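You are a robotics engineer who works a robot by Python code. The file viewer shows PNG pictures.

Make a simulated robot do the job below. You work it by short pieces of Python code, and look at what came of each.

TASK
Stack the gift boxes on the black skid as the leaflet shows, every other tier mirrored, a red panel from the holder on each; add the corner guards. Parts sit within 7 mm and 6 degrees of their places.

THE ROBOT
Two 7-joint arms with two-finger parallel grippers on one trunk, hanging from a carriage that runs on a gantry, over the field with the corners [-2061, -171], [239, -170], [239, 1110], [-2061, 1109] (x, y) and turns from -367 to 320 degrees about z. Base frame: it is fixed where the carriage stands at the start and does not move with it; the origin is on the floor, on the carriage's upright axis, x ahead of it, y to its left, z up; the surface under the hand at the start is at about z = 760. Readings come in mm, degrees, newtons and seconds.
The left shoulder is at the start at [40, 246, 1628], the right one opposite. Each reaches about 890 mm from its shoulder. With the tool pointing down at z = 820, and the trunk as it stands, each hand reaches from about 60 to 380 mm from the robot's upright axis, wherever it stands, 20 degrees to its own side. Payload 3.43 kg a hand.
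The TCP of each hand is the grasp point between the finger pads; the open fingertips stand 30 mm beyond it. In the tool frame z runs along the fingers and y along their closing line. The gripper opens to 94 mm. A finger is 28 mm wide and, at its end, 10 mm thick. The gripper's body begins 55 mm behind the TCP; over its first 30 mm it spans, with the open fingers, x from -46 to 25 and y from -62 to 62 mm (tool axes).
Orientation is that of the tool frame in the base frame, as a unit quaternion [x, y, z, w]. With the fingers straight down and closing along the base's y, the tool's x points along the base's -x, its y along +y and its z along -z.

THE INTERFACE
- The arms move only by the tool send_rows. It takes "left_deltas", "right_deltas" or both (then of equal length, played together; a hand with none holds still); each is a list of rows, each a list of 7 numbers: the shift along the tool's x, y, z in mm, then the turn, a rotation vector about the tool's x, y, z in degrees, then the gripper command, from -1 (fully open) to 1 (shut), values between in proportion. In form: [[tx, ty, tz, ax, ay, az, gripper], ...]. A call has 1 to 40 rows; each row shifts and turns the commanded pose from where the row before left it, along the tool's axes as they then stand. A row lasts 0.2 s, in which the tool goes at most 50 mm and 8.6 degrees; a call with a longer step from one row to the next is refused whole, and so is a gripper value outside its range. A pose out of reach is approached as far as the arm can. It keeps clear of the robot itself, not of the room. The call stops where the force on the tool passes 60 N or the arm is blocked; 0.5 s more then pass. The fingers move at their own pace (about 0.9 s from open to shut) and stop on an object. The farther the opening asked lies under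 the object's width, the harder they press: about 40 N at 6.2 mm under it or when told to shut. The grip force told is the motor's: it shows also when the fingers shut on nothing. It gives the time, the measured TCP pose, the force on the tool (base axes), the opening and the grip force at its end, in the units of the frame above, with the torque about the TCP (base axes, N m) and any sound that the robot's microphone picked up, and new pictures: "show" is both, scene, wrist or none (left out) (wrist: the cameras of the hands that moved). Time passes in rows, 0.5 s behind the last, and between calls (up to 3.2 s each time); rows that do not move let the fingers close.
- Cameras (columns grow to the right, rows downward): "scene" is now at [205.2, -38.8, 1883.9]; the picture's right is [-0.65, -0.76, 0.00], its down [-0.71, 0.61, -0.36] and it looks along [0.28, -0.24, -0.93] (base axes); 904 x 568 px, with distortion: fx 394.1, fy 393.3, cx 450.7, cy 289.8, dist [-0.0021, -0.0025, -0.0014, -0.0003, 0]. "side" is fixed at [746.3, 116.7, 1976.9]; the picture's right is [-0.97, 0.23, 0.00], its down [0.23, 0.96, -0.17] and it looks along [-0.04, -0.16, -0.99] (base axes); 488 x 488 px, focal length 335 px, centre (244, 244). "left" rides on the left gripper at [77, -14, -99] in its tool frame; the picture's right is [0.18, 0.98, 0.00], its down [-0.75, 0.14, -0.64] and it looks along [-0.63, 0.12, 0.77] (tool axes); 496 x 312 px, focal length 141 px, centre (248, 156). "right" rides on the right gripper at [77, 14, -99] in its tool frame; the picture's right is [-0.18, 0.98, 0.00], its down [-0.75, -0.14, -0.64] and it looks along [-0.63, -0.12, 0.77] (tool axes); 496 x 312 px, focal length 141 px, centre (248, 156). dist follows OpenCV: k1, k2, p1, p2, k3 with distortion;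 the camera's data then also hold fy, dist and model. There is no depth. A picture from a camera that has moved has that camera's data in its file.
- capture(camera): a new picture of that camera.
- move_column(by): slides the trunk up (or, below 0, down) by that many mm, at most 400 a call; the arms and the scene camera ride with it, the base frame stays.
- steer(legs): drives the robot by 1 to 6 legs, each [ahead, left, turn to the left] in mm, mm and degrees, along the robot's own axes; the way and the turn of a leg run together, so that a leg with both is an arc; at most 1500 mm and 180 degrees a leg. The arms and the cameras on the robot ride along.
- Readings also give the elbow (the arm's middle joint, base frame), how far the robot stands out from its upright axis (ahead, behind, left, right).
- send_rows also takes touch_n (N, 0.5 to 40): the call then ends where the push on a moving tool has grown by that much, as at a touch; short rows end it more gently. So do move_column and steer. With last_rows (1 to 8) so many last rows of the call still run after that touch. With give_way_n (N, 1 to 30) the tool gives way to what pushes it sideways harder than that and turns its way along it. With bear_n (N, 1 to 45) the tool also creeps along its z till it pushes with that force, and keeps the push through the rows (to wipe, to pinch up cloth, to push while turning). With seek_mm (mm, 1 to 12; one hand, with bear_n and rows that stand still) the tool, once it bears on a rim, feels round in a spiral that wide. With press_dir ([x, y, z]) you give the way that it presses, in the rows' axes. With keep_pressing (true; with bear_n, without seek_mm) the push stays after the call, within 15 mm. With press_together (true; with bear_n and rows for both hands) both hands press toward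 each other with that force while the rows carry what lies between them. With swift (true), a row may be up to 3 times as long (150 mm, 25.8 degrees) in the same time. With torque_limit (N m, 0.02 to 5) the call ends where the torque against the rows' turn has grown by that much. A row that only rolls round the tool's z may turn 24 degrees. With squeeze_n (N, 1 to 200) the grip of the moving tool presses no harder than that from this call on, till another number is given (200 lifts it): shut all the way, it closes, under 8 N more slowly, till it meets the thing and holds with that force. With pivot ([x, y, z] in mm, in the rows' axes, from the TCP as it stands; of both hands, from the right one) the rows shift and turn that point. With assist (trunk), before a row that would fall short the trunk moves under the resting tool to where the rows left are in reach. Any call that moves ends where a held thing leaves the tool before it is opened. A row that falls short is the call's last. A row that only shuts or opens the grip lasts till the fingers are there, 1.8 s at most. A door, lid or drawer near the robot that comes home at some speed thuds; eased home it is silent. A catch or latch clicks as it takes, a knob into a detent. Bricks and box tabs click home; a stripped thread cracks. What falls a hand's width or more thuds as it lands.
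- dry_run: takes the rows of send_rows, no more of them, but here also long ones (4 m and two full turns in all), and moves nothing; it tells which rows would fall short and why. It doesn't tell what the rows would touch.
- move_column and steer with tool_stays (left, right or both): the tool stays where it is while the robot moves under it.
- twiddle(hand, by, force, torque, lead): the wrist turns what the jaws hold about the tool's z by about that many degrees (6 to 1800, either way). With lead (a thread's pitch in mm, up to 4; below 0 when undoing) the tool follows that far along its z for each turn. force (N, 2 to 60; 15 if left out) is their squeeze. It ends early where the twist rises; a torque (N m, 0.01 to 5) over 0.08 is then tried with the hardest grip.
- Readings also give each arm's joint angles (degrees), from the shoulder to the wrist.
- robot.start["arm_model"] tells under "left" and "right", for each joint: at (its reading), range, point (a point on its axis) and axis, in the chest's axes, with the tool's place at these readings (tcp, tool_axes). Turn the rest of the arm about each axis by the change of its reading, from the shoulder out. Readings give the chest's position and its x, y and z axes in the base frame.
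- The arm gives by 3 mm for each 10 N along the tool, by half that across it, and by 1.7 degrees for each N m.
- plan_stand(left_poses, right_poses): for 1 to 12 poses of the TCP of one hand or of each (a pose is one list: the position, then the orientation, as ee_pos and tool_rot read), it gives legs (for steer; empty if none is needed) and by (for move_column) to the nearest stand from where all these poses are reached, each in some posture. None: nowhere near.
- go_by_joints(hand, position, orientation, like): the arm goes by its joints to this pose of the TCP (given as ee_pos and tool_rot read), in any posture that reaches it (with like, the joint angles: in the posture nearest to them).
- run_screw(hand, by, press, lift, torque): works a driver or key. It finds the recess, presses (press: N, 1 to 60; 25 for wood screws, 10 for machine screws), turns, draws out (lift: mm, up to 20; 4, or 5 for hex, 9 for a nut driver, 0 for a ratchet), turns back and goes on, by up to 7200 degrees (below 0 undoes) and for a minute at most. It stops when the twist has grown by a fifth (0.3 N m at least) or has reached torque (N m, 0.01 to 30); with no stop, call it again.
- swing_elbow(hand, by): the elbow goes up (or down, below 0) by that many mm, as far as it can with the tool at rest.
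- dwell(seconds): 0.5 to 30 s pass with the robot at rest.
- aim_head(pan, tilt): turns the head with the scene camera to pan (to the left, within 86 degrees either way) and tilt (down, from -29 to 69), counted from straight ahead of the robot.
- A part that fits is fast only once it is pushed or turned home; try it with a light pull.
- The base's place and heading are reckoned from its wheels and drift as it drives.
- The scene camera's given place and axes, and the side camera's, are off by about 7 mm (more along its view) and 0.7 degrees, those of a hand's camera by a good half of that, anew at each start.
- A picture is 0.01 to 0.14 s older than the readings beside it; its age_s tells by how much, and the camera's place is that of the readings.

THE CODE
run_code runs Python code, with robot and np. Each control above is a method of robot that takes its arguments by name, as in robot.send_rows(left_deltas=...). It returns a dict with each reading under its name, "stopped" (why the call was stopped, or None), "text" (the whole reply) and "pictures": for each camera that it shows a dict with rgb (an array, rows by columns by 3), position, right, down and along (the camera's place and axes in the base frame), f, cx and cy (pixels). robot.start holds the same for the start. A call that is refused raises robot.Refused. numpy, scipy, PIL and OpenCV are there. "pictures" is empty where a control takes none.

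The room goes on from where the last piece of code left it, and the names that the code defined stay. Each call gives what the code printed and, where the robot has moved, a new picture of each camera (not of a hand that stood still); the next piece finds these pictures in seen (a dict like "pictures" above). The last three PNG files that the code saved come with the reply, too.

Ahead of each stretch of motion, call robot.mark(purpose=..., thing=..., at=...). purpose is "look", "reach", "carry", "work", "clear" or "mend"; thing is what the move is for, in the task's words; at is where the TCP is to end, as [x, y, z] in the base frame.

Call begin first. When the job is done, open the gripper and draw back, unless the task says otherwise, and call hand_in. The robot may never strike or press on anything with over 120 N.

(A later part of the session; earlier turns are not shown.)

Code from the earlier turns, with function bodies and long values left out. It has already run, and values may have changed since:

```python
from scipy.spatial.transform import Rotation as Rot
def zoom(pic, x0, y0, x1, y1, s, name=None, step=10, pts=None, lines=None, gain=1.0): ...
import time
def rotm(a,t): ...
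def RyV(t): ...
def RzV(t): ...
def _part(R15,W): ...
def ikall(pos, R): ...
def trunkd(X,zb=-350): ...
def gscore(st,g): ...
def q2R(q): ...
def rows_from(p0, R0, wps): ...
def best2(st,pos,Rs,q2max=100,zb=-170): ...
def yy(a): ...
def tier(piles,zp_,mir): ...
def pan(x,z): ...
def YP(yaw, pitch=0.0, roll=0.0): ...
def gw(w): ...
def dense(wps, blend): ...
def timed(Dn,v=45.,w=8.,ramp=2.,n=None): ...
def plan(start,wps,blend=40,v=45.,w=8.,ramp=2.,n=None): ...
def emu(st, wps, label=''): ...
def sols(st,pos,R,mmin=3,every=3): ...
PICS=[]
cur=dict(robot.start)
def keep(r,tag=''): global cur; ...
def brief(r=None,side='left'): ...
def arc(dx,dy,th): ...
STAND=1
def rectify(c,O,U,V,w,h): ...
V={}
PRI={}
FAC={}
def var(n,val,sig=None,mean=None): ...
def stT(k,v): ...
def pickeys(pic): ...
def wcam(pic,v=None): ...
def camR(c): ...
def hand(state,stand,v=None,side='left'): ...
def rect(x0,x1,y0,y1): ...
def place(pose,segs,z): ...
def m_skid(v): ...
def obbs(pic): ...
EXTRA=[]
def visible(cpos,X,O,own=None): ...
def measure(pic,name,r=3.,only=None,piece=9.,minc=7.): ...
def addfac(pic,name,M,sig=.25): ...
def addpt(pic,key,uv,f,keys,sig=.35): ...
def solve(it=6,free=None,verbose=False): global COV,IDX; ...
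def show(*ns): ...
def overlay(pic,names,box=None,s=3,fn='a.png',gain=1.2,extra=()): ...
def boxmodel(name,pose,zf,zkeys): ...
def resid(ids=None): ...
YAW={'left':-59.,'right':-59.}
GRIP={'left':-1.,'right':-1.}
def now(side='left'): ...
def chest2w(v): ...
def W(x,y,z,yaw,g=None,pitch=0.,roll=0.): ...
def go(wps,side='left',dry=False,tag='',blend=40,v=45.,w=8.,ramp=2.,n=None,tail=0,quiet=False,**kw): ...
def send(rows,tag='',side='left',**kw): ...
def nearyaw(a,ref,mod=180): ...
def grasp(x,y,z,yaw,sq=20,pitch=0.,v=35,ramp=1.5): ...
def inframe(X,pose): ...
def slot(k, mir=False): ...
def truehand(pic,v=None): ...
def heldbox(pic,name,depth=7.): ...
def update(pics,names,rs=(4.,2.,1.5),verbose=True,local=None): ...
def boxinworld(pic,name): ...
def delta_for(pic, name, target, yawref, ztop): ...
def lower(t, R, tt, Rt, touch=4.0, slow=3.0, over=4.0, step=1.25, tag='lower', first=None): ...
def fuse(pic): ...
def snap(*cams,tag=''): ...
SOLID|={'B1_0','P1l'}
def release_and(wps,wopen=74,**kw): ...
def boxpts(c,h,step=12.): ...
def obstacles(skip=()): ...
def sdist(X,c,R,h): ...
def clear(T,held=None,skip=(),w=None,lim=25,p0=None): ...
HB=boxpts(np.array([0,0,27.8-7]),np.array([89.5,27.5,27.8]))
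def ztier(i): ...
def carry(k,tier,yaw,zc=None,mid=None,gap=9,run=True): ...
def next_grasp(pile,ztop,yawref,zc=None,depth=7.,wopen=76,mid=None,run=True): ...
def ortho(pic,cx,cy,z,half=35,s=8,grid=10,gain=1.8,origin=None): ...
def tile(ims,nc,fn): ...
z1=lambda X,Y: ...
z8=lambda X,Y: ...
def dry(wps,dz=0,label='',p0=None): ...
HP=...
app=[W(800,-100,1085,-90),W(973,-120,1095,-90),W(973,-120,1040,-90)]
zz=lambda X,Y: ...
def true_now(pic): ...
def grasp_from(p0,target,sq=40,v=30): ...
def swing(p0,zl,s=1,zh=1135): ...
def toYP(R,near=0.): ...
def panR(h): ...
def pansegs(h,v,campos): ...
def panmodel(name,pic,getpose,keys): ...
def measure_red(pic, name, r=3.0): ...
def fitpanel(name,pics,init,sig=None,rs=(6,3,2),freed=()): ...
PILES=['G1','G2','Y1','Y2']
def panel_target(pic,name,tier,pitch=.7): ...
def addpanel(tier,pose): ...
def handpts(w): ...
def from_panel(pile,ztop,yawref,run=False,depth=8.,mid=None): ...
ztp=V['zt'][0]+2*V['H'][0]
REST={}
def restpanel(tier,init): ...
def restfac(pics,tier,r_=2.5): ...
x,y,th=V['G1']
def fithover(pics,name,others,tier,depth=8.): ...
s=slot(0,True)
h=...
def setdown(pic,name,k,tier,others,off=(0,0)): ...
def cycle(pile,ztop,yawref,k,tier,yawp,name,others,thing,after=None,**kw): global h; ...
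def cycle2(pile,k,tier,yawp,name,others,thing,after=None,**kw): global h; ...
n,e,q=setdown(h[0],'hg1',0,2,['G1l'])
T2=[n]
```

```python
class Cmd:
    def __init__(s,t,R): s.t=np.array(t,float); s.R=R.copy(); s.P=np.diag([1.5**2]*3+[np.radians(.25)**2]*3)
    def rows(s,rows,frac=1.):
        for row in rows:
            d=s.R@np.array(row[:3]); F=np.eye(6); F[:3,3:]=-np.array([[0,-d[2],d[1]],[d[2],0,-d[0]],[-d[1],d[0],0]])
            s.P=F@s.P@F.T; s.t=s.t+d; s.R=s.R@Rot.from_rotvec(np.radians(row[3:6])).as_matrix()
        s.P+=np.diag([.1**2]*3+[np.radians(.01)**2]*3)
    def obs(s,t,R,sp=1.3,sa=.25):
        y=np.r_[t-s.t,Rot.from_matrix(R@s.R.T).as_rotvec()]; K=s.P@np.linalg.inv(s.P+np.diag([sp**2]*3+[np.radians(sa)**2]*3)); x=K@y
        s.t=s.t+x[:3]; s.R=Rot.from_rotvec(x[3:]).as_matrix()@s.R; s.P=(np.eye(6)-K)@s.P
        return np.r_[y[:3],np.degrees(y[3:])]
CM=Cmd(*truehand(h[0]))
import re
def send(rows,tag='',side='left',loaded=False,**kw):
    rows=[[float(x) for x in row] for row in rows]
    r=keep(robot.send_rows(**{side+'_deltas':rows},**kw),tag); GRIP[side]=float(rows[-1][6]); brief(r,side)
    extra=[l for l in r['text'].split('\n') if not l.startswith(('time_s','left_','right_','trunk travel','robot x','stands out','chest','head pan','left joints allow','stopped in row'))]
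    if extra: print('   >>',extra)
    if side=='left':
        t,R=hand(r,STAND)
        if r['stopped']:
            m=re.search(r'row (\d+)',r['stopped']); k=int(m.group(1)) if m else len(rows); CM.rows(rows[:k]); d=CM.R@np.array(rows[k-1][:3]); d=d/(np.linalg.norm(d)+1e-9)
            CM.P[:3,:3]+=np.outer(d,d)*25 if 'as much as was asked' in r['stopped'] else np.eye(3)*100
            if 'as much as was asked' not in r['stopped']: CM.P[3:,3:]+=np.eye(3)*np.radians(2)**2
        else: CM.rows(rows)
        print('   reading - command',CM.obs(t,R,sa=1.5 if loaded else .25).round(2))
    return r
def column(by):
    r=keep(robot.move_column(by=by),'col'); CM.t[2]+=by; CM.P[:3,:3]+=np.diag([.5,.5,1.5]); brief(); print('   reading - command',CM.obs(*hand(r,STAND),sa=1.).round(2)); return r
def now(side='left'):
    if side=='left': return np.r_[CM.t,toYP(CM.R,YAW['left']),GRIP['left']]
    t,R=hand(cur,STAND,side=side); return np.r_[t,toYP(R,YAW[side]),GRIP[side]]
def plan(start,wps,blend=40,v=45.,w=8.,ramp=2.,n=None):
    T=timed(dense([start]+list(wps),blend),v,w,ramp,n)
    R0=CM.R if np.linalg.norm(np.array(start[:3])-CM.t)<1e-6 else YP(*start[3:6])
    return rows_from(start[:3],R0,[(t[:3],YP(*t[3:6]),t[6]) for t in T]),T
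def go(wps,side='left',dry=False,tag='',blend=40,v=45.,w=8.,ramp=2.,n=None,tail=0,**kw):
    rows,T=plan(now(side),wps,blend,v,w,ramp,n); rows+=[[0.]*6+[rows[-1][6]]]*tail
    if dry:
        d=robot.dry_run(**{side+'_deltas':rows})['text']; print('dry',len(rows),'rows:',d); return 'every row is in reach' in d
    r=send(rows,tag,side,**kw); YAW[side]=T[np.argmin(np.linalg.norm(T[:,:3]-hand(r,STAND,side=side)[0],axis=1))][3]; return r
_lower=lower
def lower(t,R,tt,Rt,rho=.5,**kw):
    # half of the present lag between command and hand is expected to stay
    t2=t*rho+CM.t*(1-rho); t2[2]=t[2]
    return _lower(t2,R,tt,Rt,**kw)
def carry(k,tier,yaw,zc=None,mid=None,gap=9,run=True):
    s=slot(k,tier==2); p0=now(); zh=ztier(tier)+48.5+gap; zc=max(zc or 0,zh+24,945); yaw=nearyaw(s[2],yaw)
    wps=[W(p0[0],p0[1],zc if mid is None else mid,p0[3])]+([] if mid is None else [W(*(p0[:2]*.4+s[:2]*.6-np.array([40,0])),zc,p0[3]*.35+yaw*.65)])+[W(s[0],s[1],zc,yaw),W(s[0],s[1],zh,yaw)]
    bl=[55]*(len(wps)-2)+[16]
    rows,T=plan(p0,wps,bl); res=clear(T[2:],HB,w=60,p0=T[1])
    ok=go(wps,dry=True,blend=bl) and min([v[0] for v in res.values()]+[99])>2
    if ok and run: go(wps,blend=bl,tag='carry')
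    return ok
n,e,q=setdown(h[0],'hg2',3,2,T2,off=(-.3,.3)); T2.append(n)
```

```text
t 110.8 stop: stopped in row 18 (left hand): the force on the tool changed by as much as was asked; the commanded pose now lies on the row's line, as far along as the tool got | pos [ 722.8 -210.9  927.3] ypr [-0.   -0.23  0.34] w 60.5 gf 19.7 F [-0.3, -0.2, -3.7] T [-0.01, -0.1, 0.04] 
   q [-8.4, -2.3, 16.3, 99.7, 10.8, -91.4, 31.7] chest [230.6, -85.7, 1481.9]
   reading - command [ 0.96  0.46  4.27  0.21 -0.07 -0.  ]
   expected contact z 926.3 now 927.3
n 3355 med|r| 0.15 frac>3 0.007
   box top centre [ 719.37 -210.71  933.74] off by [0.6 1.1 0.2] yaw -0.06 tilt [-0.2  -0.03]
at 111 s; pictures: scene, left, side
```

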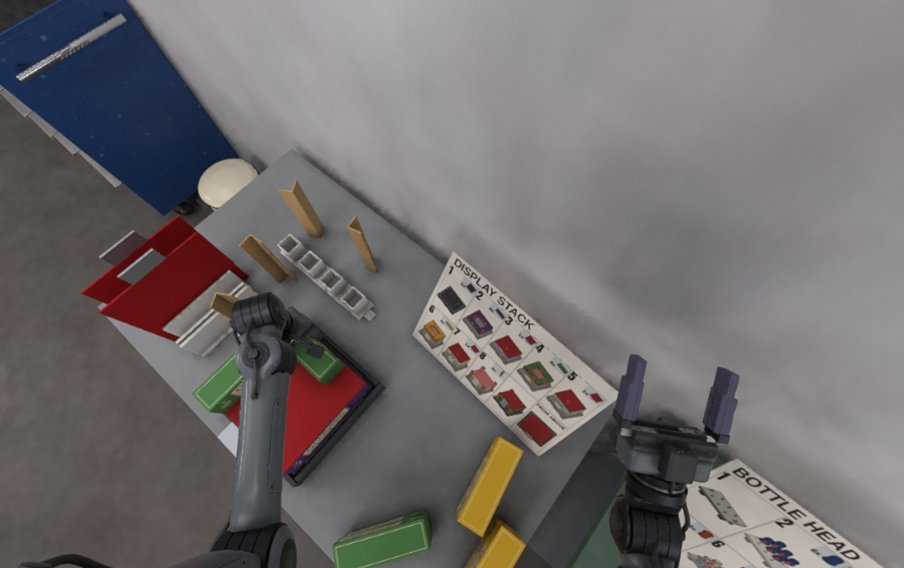

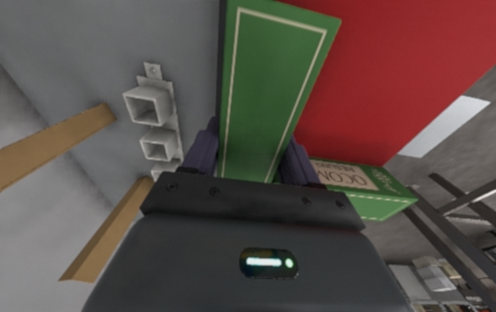

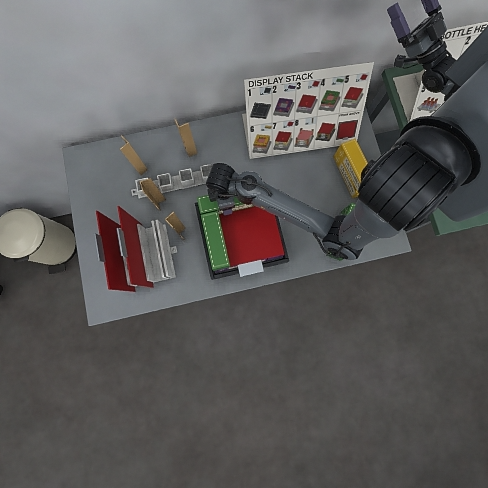

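```python
EXTRA[:]=[]; SOLID.add(n)
cycle('G2',ztp,-125,1,2,-180,'hg3',T2+['Y1','Y2'],'green gift box',after='G2l')
```

```text
clearance: [(7.7, 'hand', 'B2_3', (722, -211, 935)), (8.0, 'hand', 'G2', (329, -34, 862)), (16.6, 'hand', 'B2_0', (722, -211, 929)), (19.4, 'hand', 'G2_', (329, -34, 862)), (23.1, 'hand', 'sheet1', (722, -211, 929))]
t 118.0 stop: None | pos [330.4 -35.2 864.3] ypr [-125.38   -0.      0.  ] w 60.5 gf 19.6 F [1.0, 0.2, 0.6] T [0.25, -0.18, 0.01] 
   q [27.3, 30.1, -121.5, 109.9, -26.2, -69.0, 75.3] chest [230.7, -85.7, 1481.5]
   reading - command [ 0.53 -1.13  1.36  0.    0.    0.13]
   clearance: [(10.5, 'held', 'B2_0', (659, -28, 990))]
dry 13 rows: left hand would fall short: row 9, 11, 12, 13 (row 9: the arm would meet the robot's body; short by 37.0 mm and 6.0 degrees; another posture of the arm reaches the last pose; with assist the robot looks for a place from which the rows are in reach)
at 118 s; pictures: scene, left, side
```

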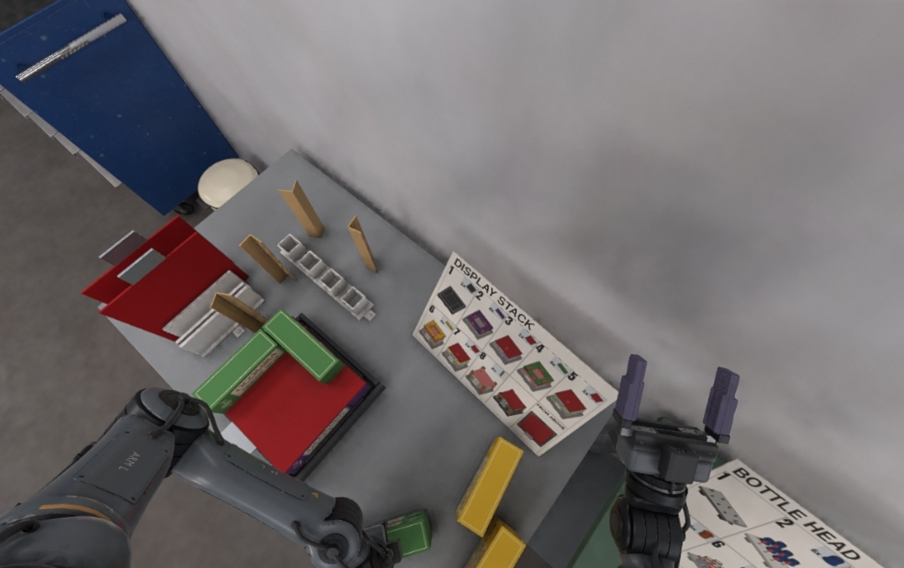

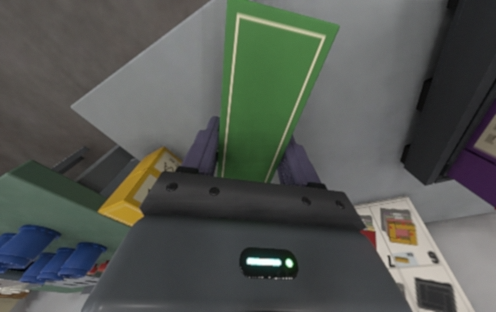

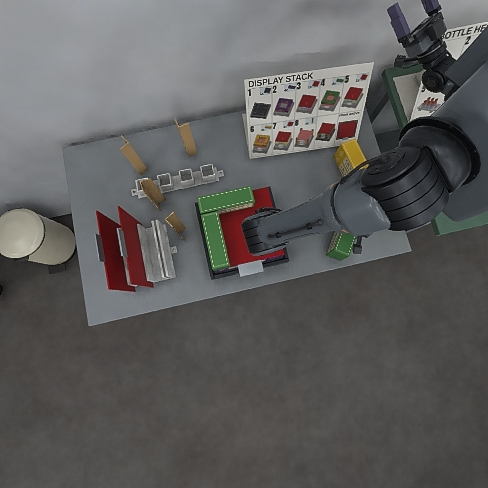

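```python
s=slot(1,True); p0=now(); zh=ztier(2)+57.5
for up in (0,45,60):
  for yawp in (-180,0):
    for via in (None,(500,-130)):
        z0=p0[2]+up; wps=[W(p0[0],p0[1],z0,p0[3]),W(p0[0],p0[1],max(z0+1,935),p0[3])]+([W(via[0],via[1],985,p0[3]*.4+yawp*.6)] if via else [W(480,-35,975,p0[3]*.4+yawp*.6)])+[W(s[0],s[1],zh+20,yawp),W(s[0],s[1],zh,yawp)]
        T=timed(dense(wps,[30,70,16])); dry(list(T),up,'%d %d %s'%(up,yawp,via))
```

```text
0 -180 None every row is in reach
0 -180 (500, -130) every row is in reach
0 0 None every row is in reach
0 0 (500, -130) every row is in reach
45 -180 None every row is in reach
45 -180 (500, -130) every row is in reach
45 0 None every row is in reach
45 0 (500, -130) every row is in reach
60 -180 None every row is in reach
60 -180 (500, -130) every row is in reach
60 0 None every row is in reach
60 0 (500, -130) every row is in reach
at 118 s; pictures: scene, side
```

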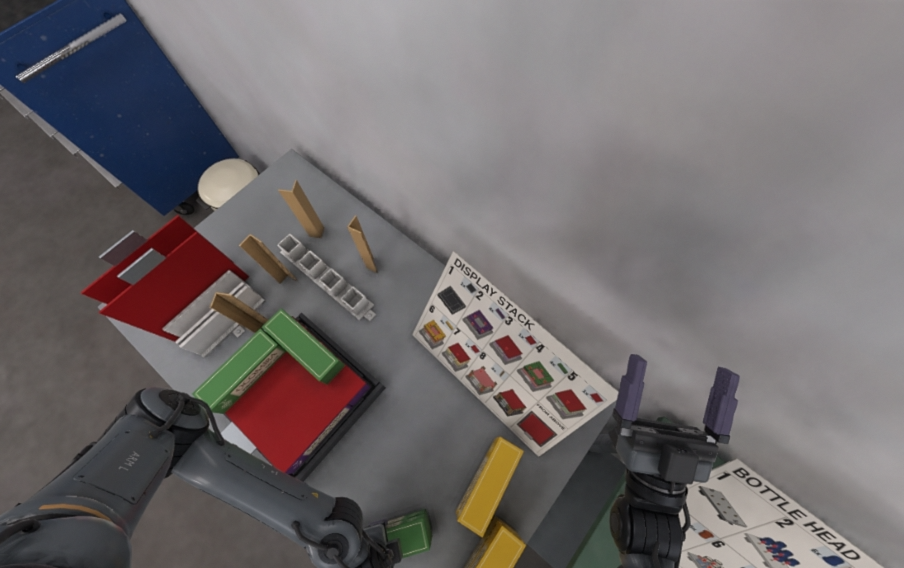

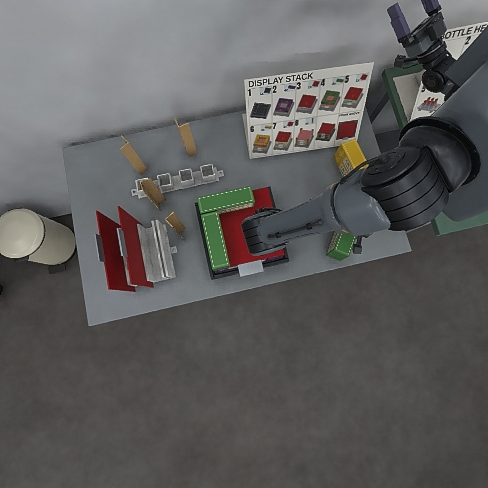

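```python
def carry(k,tier,yaw,gap=9,run=True,z1=935,via=(480,-35,975),fy=.6,up=22):
    s=slot(k,tier==2); p0=now(); zh=ztier(tier)+48.5+gap; yaw=nearyaw(s[2],yaw)
    wps=[W(p0[0],p0[1],max(z1,p0[2]+5),p0[3]),W(*via,p0[3]*(1-fy)+yaw*fy),W(s[0],s[1],zh+up,yaw),W(s[0],s[1],zh,yaw)]; bl=[30,70,16]
    rows,T=plan(p0,wps,bl); res=clear(T[2:],HB,w=60,p0=T[1])
    ok=go(wps,dry=True,blend=bl) and min([v[0] for v in res.values()]+[99])>2
    if ok and run: go(wps,blend=bl,tag='carry')
    return ok
s=slot(1,True); robot.mark(purpose='carry',thing='green gift box',at=[float(s[0]),float(s[1]),float(ztier(2)-8)])
column(45)
cycle2('G2',1,2,-180,'hg3',T2+['Y1','Y2'],'green gift box',after='G2l')
```

```text
t 119.2 stop: None | pos [331.3 -35.1 908.9] ypr [-125.38    0.05    0.15] w 60.5 gf 19.6 F [0.3, 0.5, -4.6] T [-0.02, -0.04, 0.0] 
   q [27.2, 30.3, -121.2, 109.9, -26.4, -69.0, 75.2] chest [230.6, -85.8, 1525.7]
   reading - command [ 1.39 -0.35  0.15  0.14 -0.09  0.07]
   clearance: [(10.5, 'held', 'B2_0', (659, -28, 990))]
dry 11 rows: every row is in reach
t 121.8 stop: None | pos [659.8 -28.  989.8] ypr [-179.66   -0.      0.  ] w 60.5 gf 19.6 F [-0.9, 0.6, -4.7] T [-0.02, 0.01, -0.01] 
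   q [54.6, 82.4, -119.6, 120.3, -29.9, -31.5, -10.1] chest [230.5, -85.8, 1525.4]
   reading - command [ 0.12  0.42 -1.2   0.   -0.    0.36]
n 3534 med|r| 0.14 frac>3 0.007
hg3 [ 1.1  -0.08 -7.47  0.01  0.    0.06] +- [0.21 0.13 0.51 0.4  0.36 0.1 ]
n65 [-0.06  0.13  0.23 -0.03 -0.03  0.05] +- [0.34 0.32 0.33 0.06 0.06 0.06]
(65, 'hg3') 24 0.03; (65, 'R1@65') 7 0.75; (65, 'B2_0') 13 0.05; (65, 'B2_3') 18 0.22; 
B2_0 [781.97 -89.15  89.8 ] +- [0.22 0.28 0.11]
B2_3 [ 720.36 -210.73  360.04] +- [0.31 0.27 0.12]
G2l [330.2  -34.09  55.79] +- [0.33 0.43 0.16]
[ -0.35  -0.95 -62.84] [-179.82   -0.03    0.  ] [-179.97   -0.01   -0.  ]
at 122 s; pictures: scene, right, left, side, a.png
```

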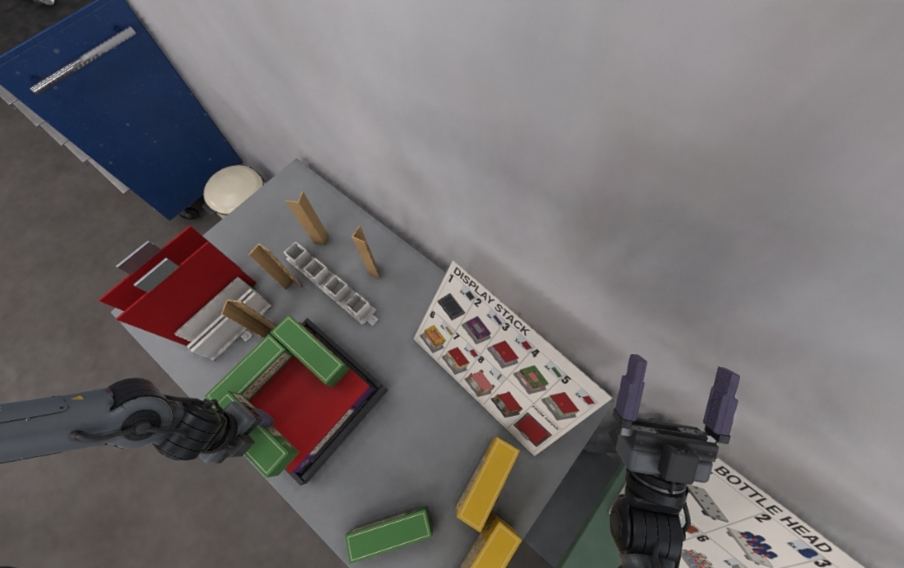

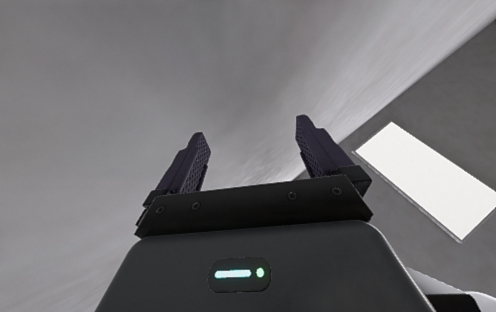

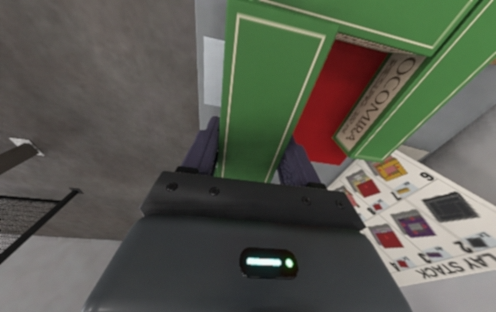

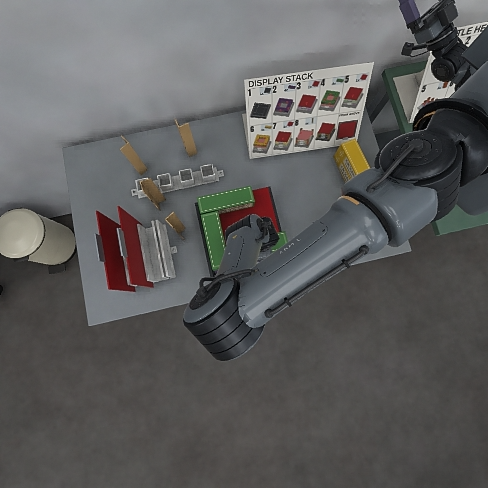

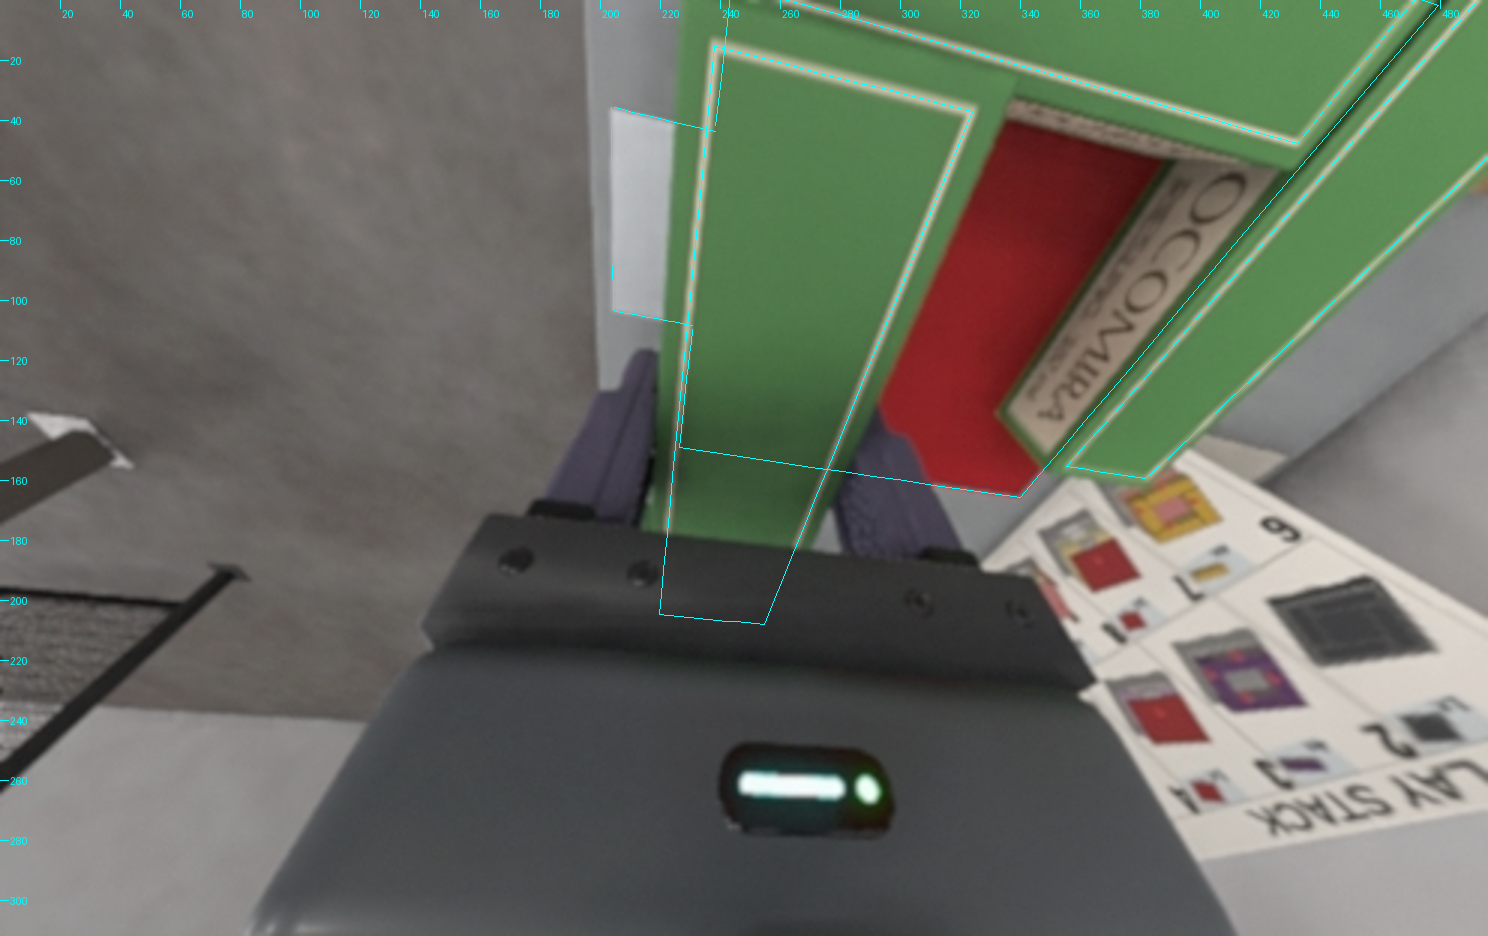

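```python
n,e,q=setdown(h[0],'hg3',1,2,T2,off=(.3,0)); T2.append(n)
if np.abs(e).max()<2.5:
    EXTRA[:]=[]; SOLID.add(n)
    cycle('G2l',V['zt'][0]+V['H'][0],-125,2,2,-90,'hg4',T2+['Y1','Y2'],'green gift box',g=dict(mid=[W(480,-35,965,-145,gw(76))]),c=dict(z1=900,via=(450,-80,980)))
```

```text
t 125.8 stop: stopped in row 17 (left hand): the force on the tool changed by as much as was asked; the commanded pose now lies on the row's line, as far along as the tool got | pos [658.5 -29.8 926. ] ypr [179.66   0.11  -0.  ] w 60.5 gf 20.4 F [0.1, 0.0, -3.5] T [0.01, 0.05, 0.01] 
   q [49.7, 72.3, -122.6, 108.8, -20.8, -29.1, -10.9] chest [232.6, -85.0, 1527.5]
   reading - command [-0.77 -1.    1.59  0.09 -0.03 -0.24]
   expected contact z 926.1 now 926.0
n 3592 med|r| 0.14 frac>3 0.006
   box top centre [660.03 -28.78 933.77] off by [ 0.3 -0.3  0.2] yaw -0.33 tilt [ 0.   -0.04]
   clearance: [(7.6, 'hand', 'B2_1', (659, -29, 928)), (8.0, 'hand', 'G2l', (330, -34, 806)), (17.9, 'hand', 'table', (330, -34, 806)), (21.9, 'hand', 'sheet1', (659, -29, 928)), (21.9, 'hand', 'stab1', (659, -29, 928))]
t 130.4 stop: None | pos [329.1 -34.7 808.3] ypr [-124.05   -0.21    0.15] w 60.5 gf 15.8 F [-0.5, -0.2, 0.3] T [0.15, -0.15, -0.03] 
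   q [18.0, 25.8, -118.6, 87.6, -7.5, -56.7, 56.7] chest [232.7, -85.0, 1527.7]
   reading - command [-1.13 -0.55  1.42  0.01 -0.26  0.17]
   clearance: [(9.8, 'held', 'B2_1', (597, -149, 991)), (10.6, 'held', 'B2_3', (597, -149, 991))]
dry 12 rows: every row is in reach
t 133.3 stop: None | pos [ 597.5 -150.5  991.5] ypr [-90.    -0.08   0.41] w 60.5 gf 20.2 F [-0.4, -0.1, -5.0] T [-0.01, 0.0, 0.0] 
   q [17.9, 60.0, -62.8, 116.7, -64.5, -43.8, 96.5] chest [232.2, -86.9, 1528.6]
   reading - command [-0.11 -0.75  0.39  0.41 -0.08  0.02]
n 3738 med|r| 0.14 frac>3 0.007
hg4 [ 1.16 -0.08 -7.35  0.02 -0.05  0.14] +- [0.18 0.13 0.51 0.4  0.36 0.1 ]
n69 [-0.62  0.24  0.32  0.    0.01  0.06] +- [0.33 0.27 0.24 0.05 0.04 0.05]
(69, 'hg4') 24 0.04; (69, 'B2_0') 18 1.88; (69, 'B2_3') 10 0.28; (69, 'B2_1') 13 0.12; (69, 'Y1') 18 2.43; 
B2_0 [781.97 -89.23  89.78] +- [0.19 0.25 0.08]
B2_3 [ 720.46 -210.83  360.02] +- [0.25 0.23 0.1 ]
B2_1 [659.77 -28.56 179.66] +- [0.23 0.28 0.13]
[  1.6   -1.   -64.98] [-90.12  -0.17   0.33] [-89.88  -0.02   0.05]
at 133 s; pictures: scene, left, side, a.png
```

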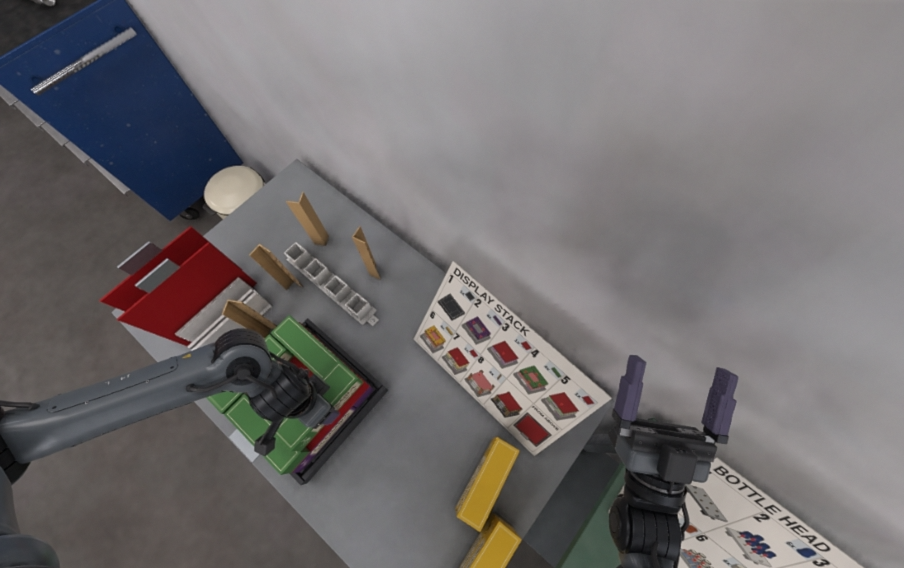

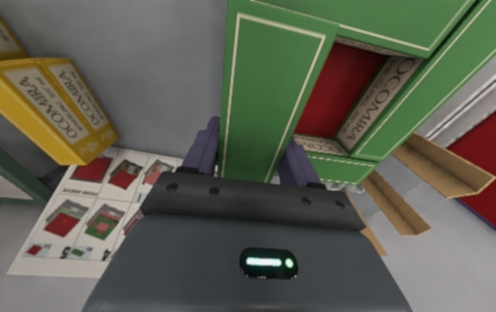

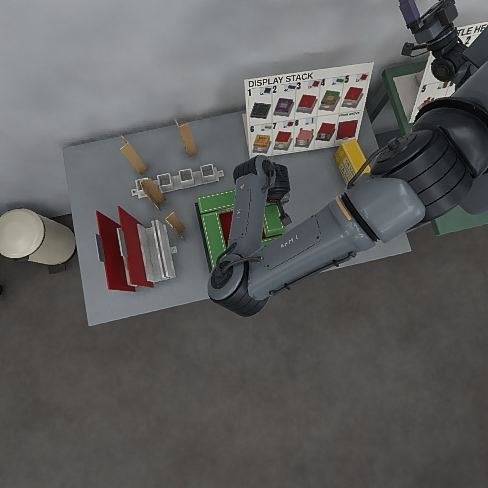

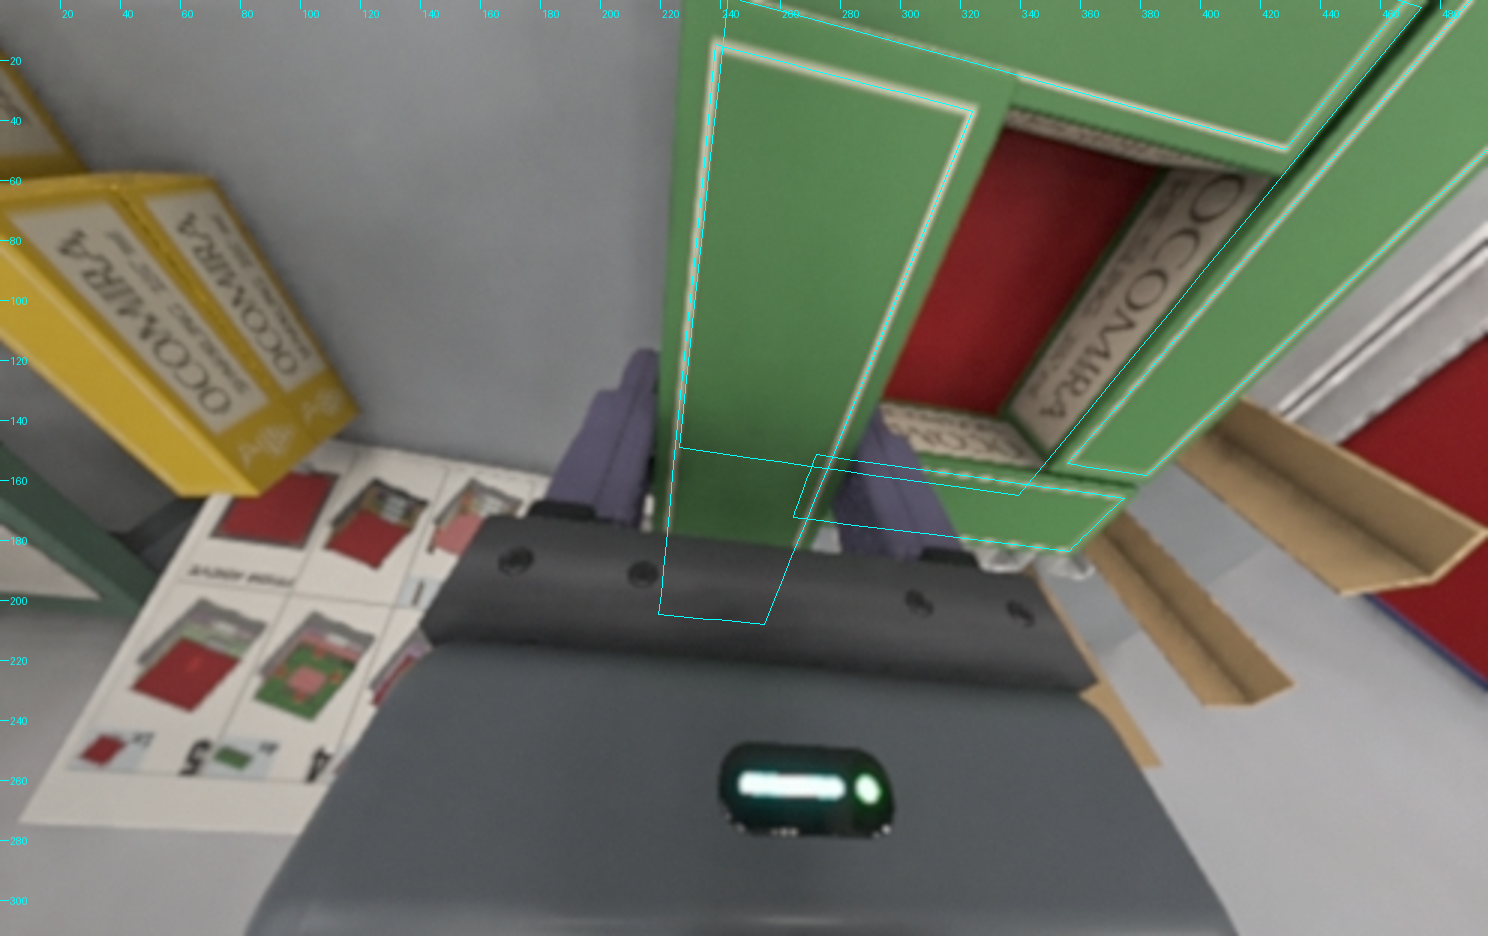

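```python
n,e,q=setdown(h[0],'hg4',2,2,T2,off=(.5,0)); T2.append(n)
ids=[p_['id'] for p_ in PICS if p_['cam']=='left' and p_['tag'] in('grip tab1','panel1 lifted','panel1 level','panel1 hover','panel1 down')]
tile([zoom(PICS[i],235,85,280,150,7,gain=1.4) for i in ids],5,'a.png')
def swing(p0,zl,s=1,zh=1135):
    ye=-90+90*s
    return [W(p0[0]-12,80,zh,-90),W(880,190,zh,-90+65*s,pitch=12*s),W(760,175,zh-(zh-zl)*.15,ye,pitch=52*s),W(700,80,zl+(zh-zl)*.4,ye,pitch=82*s),W(687,36,zl,ye,pitch=92*s)]
x=1039.; p0=now()
app=[W(p0[0],p0[1],1000,-90),W(800,-125,1080,-90),W(x,-120,1092,-90),W(x,-120,1040,-90),W(x,-120,1134,-90)]
for s_ in (1,-1):
    sw=swing([x],975,s_); T=timed(dense([app[-1]]+sw,80),n=30)
    dry(app+list(T)+[W(687,36,936,-90+90*s_,pitch=94*s_),W(687,92,945,-90+90*s_,pitch=79*s_)],0,str(s_))
SOLID.add(n); clear(T,HP,skip=('panel2','tab2'),w=10,p0=np.array(app[-1]),lim=45)
```

```text
t 137.2 stop: stopped in row 17 (left hand): the force on the tool changed by as much as was asked; the commanded pose now lies on the row's line, as far along as the tool got | pos [ 598.5 -151.6  928.1] ypr [-89.68  -0.08  -0.08] w 60.5 gf 20.3 F [0.5, -0.5, -3.2] T [0.07, -0.03, -0.01] 
   q [14.4, 55.8, -65.3, 105.3, -50.6, -43.6, 82.8] chest [232.1, -87.0, 1528.5]
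   reading - command [-0.29 -0.36  3.89  0.14 -0.23  0.11]
   expected contact z 926.3 now 928.1
Traceback (most recent call last):
  File "code59", line 2, in <module>
    n,e,q=setdown(h[0],'hg4',2,2,T2,off=(.5,0)); T2.append(n)
          ~~~~~~~^^^^^^^^^^^^^^^^^^^^^^^^^^^^^^
  File "code53", line 5, in setdown
    if tier>1: restfac([q],tier-1,4); solve(it=3,free={'n%d'%q['id']}); restfac([q],tier-1,2.5)
                                      ~~~~~^^^^^^^^^^^^^^^^^^^^^^^^^^^
  File "code20", line 132, in solve
    COV=np.linalg.inv(Hs); al=np.concatenate(al)
                              ~~~~~~~~~~~~~~^^^^
ValueError: need at least one array to concatenate
at 137 s; pictures: scene, left, side
```

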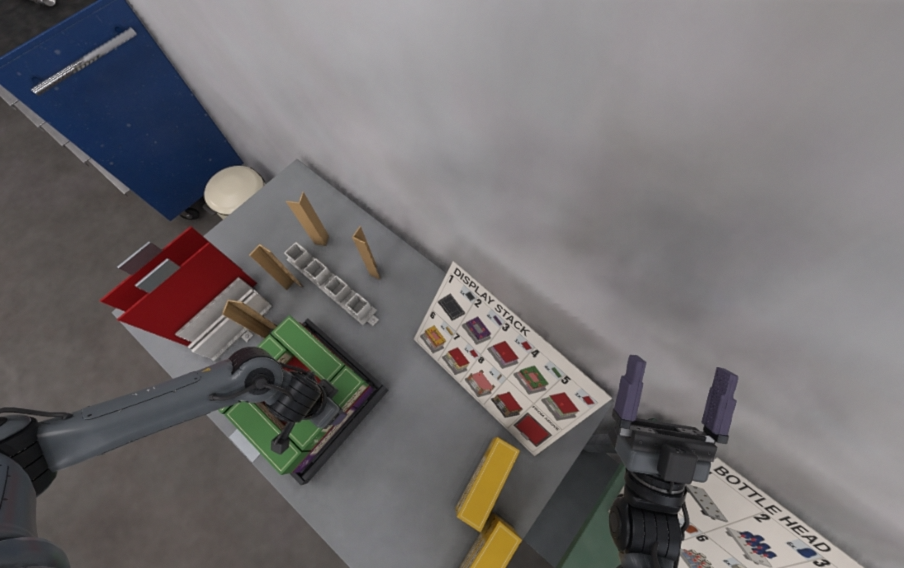

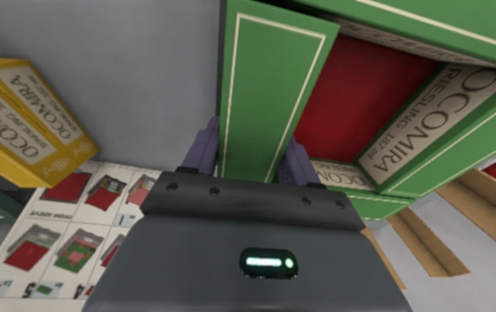

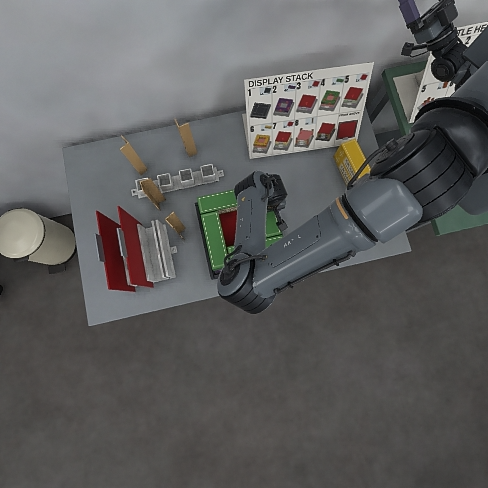

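```python
_solve=solve
def solve(it=6,free=None,verbose=False):
    if free is not None and not any(set(ks)&set(free) for ks,_ in FAC.values()): return
    return _solve(it,free,verbose)
q=[p_ for p_ in PICS if p_['tag']=='set hg4'][-1]; update([q],T2+['hg4b'],rs=(4,2.5))
b,Rb=boxinworld(q,'hg4b'); s=slot(2,True); print(b,b-np.r_[s[:2],ztier(2)],toYP(Rb))
n='B2_2'; boxmodel(n,[b[0],b[1],nearyaw(toYP(Rb)[0],s[2])],lambda v:v['zd'][0]+2*v['H'][0]+v['tp'][0],['zd','H','tp']); PRI[n]=(V[n].copy(),np.array([1.5,1.5,.7])); T2.append(n)
ids=[p_['id'] for p_ in PICS if p_['cam']=='left' and p_['tag'] in('grip tab1','panel1 lifted','panel1 level','panel1 hover','panel1 down')]
tile([zoom(PICS[i],238,85,278,150,7,gain=1.4) for i in ids],5,'a.png')
def swing(p0,zl,s=1,zh=1135):
    ye=-90+90*s
    return [W(p0[0]-12,80,zh,-90),W(880,190,zh,-90+65*s,pitch=12*s),W(760,175,zh-(zh-zl)*.15,ye,pitch=52*s),W(700,80,zl+(zh-zl)*.4,ye,pitch=82*s),W(687,36,zl,ye,pitch=92*s)]
x=1039.; p0=now()
app=[W(p0[0],p0[1],1000,-90),W(800,-125,1080,-90),W(x,-120,1092,-90),W(x,-120,1040,-90),W(x,-120,1134,-90)]
SOLID.add(n); EXTRA[:]=[]
for s_ in (1,-1):
    sw=swing([x],975,s_); T=timed(dense([app[-1]]+sw,80),n=30)
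    dry(app+list(T)+[W(687,36,936,-90+90*s_,pitch=94*s_),W(687,92,945,-90+90*s_,pitch=79*s_)],0,str(s_))
    clear(T,HP,skip=('panel2','tab2'),w=10,p0=np.array(app[-1]),lim=45)
show('tp','H','zd')
```

```text
n 3793 med|r| 0.14 frac>3 0.008
[ 598.41 -149.3   934.23] [0.72 0.48 0.5 ] [-89.83  -0.02  -0.06]
1 left hand would fall short: row 32, 33, 34, 35, 36, 37 (row 32: joint 2, 3 at its end (1 is at the shoulder); short by 25.0 mm and 4.0 degrees; another posture of the arm reaches the last pose; with assist the robot looks for a place from which the rows are in reach)
   clearance: [(-14.9, 'held', 'B2_0', (781, 172, 1111)), (-14.9, 'held', 'B2_1', (781, 172, 1111)), (8.2, 'held', 'B2_2', (758, 158, 1099)), (17.0, 'held', 'holder', (1038, -117, 1134)), (19.6, 'held', 'stab1', (813, 181, 1121)), (28.1, 'hand', 'B2_1', (687, 36, 975)), (29.2, 'held', 'sheet1', (801, 179, 1118)), (31.8, 'held', 'B1_1', (805, 179, 1119)), (35.1, 'held', 'g4', (726, 122, 1070))]
-1 left hand would fall short: row 32, 33, 34, 35, 36, 37 (row 32: joint 2, 3 at its end (1 is at the shoulder); short by 25.0 mm and 4.0 degrees; another posture of the arm reaches the last pose; with assist the robot looks for a place from which the rows are in reach)
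   clearance: [(-18.2, 'held', 'B2_1', (789, 175, 1114)), (-15.5, 'held', 'B2_0', (785, 173, 1113)), (15.3, 'held', 'stab1', (821, 182, 1123)), (16.2, 'held', 'B2_2', (750, 152, 1094)), (17.0, 'held', 'holder', (1038, -117, 1134)), (21.9, 'held', 'sheet1', (813, 181, 1121)), (24.3, 'held', 'B1_1', (813, 181, 1121)), (28.1, 'hand', 'B2_1', (687, 36, 975)), (35.1, 'held', 'g4', (726, 122, 1070))]
tp [4.41] +- [0.28]
H [56.13] +- [0.12]
zd [817.06] +- [0.37]
at 137 s; pictures: scene, side, a.png
```

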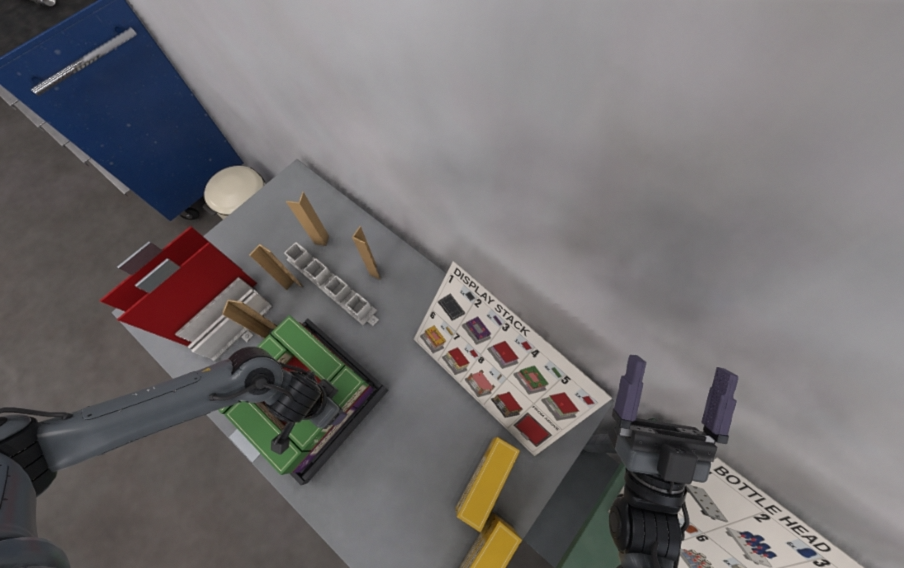

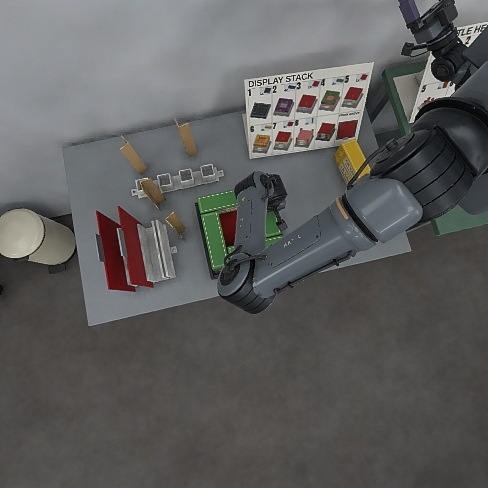

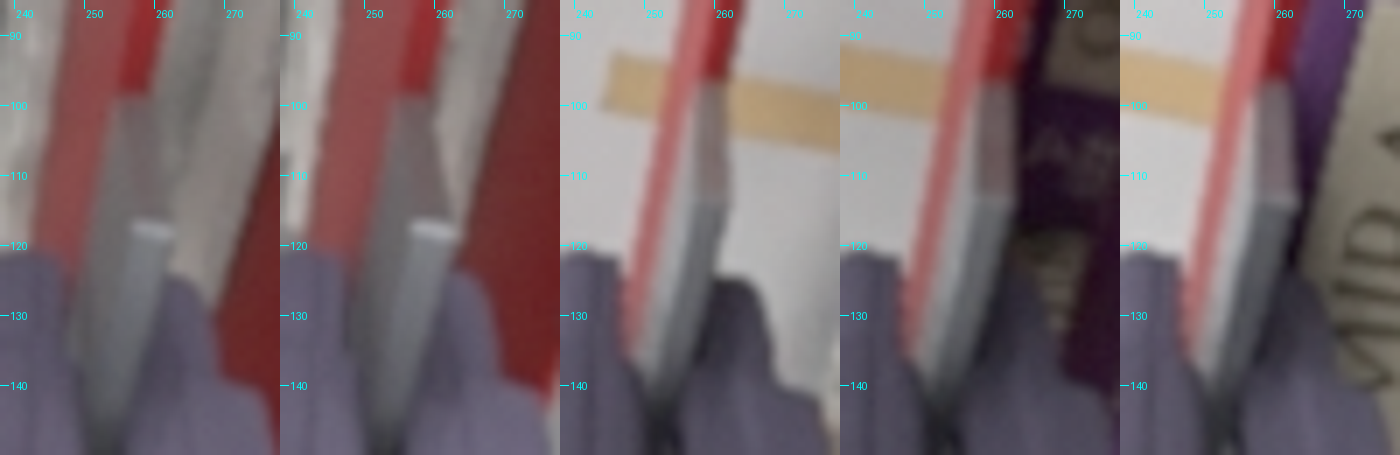

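```python
def HPd(s): return np.vstack([HP,HP@rotm((1,0,0),np.radians(-5.5*s)).T])
def fastclear(T,held,skip,p0):
    T=np.vstack([p0,T]); T=np.vstack([T,(T[1:]+T[:-1])/2]); O=obstacles(skip); Hn=handpts(10)[::3]; m=(99,None)
    X=np.vstack([np.vstack([held,Hn])@YP(*t[3:6]).T+t[:3] for t in T])
    for n_,c,Ro,hh in O:
        if n_ in('holder',): continue
        k=(np.abs(X-c)<np.linalg.norm(hh)+60).all(1)
        if k.any():
            d=sdist(X[k],c,Ro,hh).min()
            if d<m[0]: m=(round(float(d),1),n_)
    return m
def swingA(x,zl,s,zh=1135,y2=245,x2=850,z3=None):
    ye=-90+90*s; z3=z3 or zh
    return [W(x-12,90,zh,-90),W(x2,y2,zh,-90+70*s,pitch=22*s),W(740,y2-20,z3,ye,pitch=62*s),W(695,90,(z3+zl)/2-15,ye,pitch=86*s),W(687,36,zl,ye,pitch=92*s)]
def swingB(x,zl,zh=1135,x2=900,z2=1110,x3=760,y3=120,z3=1050,yw3=-140):
    return [W(x-12,150,zh,-90),W(x2,165,z2,-95,pitch=-55),W(x3,y3,z3,yw3,pitch=-88),W(687,36,zl,-180,pitch=-92)]
def tryswing(app,sw,s,zlay,skip,label,dz=0):
    p1=np.array(app[-1]); Dn=dense([p1]+sw,80); T=timed(Dn,n=39-len(app)-2); ye=-90+90*s
    rows=rows_from(CM.t,CM.R,[(np.array(w_[:3])-[0,0,dz],YP(*w_[3:6]),1) for w_ in app+list(T)+[W(687,36,zlay,ye,pitch=94*s),W(687,92,zlay+9,ye,pitch=79*s)]])
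    d=robot.dry_run(left_deltas=rows)['text']; print(label,len(timed(Dn,38,7)),fastclear(T,HPd(s)[::2],skip,p1),d[:135].replace('left hand would fall short','SHORT').replace('(1 is at the shoulder)',''))
t0=time.time(); sk2=('panel2','tab2')
for s_ in (1,-1):
    for zh,y2,z3 in ((1135,255,1135),(1135,290,1085),(1170,225,1150)):
        tryswing(app,swingA(x,980,s_,zh,y2,z3=z3),s_,936,sk2,'A %d %d %d %d'%(s_,zh,y2,z3))
for kw in (dict(),dict(z2=1080,z3=1020),dict(x2=950,x3=800,z3=1030),dict(x2=850,x3=720,y3=90,z3=1030,yw3=-150)):
    tryswing(app,swingB(x,980,**kw),-1,936,sk2,'B %s'%kw)
print(time.time()-t0)
```

```text
A 1 1135 255 1135 30 (28.0, 'B2_0') SHORT: row 33, 34, 35, 36, 37, 38, 39 (row 33: joint 2, 3, 5 at its end ; short by 12.0 mm a
A 1 1135 290 1085 30 (2.7, 'B2_0') SHORT: row 29, 30, 31, 32, 33, 34, 35, 36, 37, 38, 39 (row 29: joint 3 at its end ; short by
A 1 1170 225 1150 30 (28.1, 'B2_2') SHORT: row 34, 35, 36, 37, 38, 39 (row 34: joint 2, 3, 5 at its end ; short by 33.0 mm and 4
A -1 1135 255 1135 30 (25.2, 'B2_1') SHORT: row 33, 34, 35, 36, 37, 38, 39 (row 33: joint 2, 3, 5 at its end ; short by 12.0 mm a
A -1 1135 290 1085 30 (4.2, 'B2_1') SHORT: row 30, 31, 32, 33, 34, 35, 36, 37, 38, 39 (row 30: joint 3 at its end ; short by 24.
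A -1 1170 225 1150 30 (25.7, 'B2_1') SHORT: row 34, 35, 36, 37, 38, 39 (row 34: joint 2, 3, 5 at its end ; short by 32.0 mm and 4
B {} 29 (-4.4, 'g4') SHORT: row 23 (row 23: joint 5 at its end ; short by 3.0 mm and 1.0 degrees; another posture
B {'z2': 1080, 'z3': 1020} 29 (-12.3, 'g4') SHORT: row 24 (row 24: joint 5 at its end ; short by 15.0 mm and 5.0 degrees; another postur
B {'x2': 950, 'x3': 800, 'z3': 1030} 29 (-10.5, 'g4') SHORT: row 24 (row 24: joint 5 at its end ; short by 5.0 mm and 2.0 degrees; another posture
B {'x2': 850, 'x3': 720, 'y3': 90, 'z3': 1030, 'yw3': -150} 29 (-6.9, 'g4') SHORT: row 23, 24 (row 23: joint 3, 5 at its end ; short by 12.0 mm and 4.0 degrees; another
12.152101278305054
at 137 s; pictures: scene, side
```

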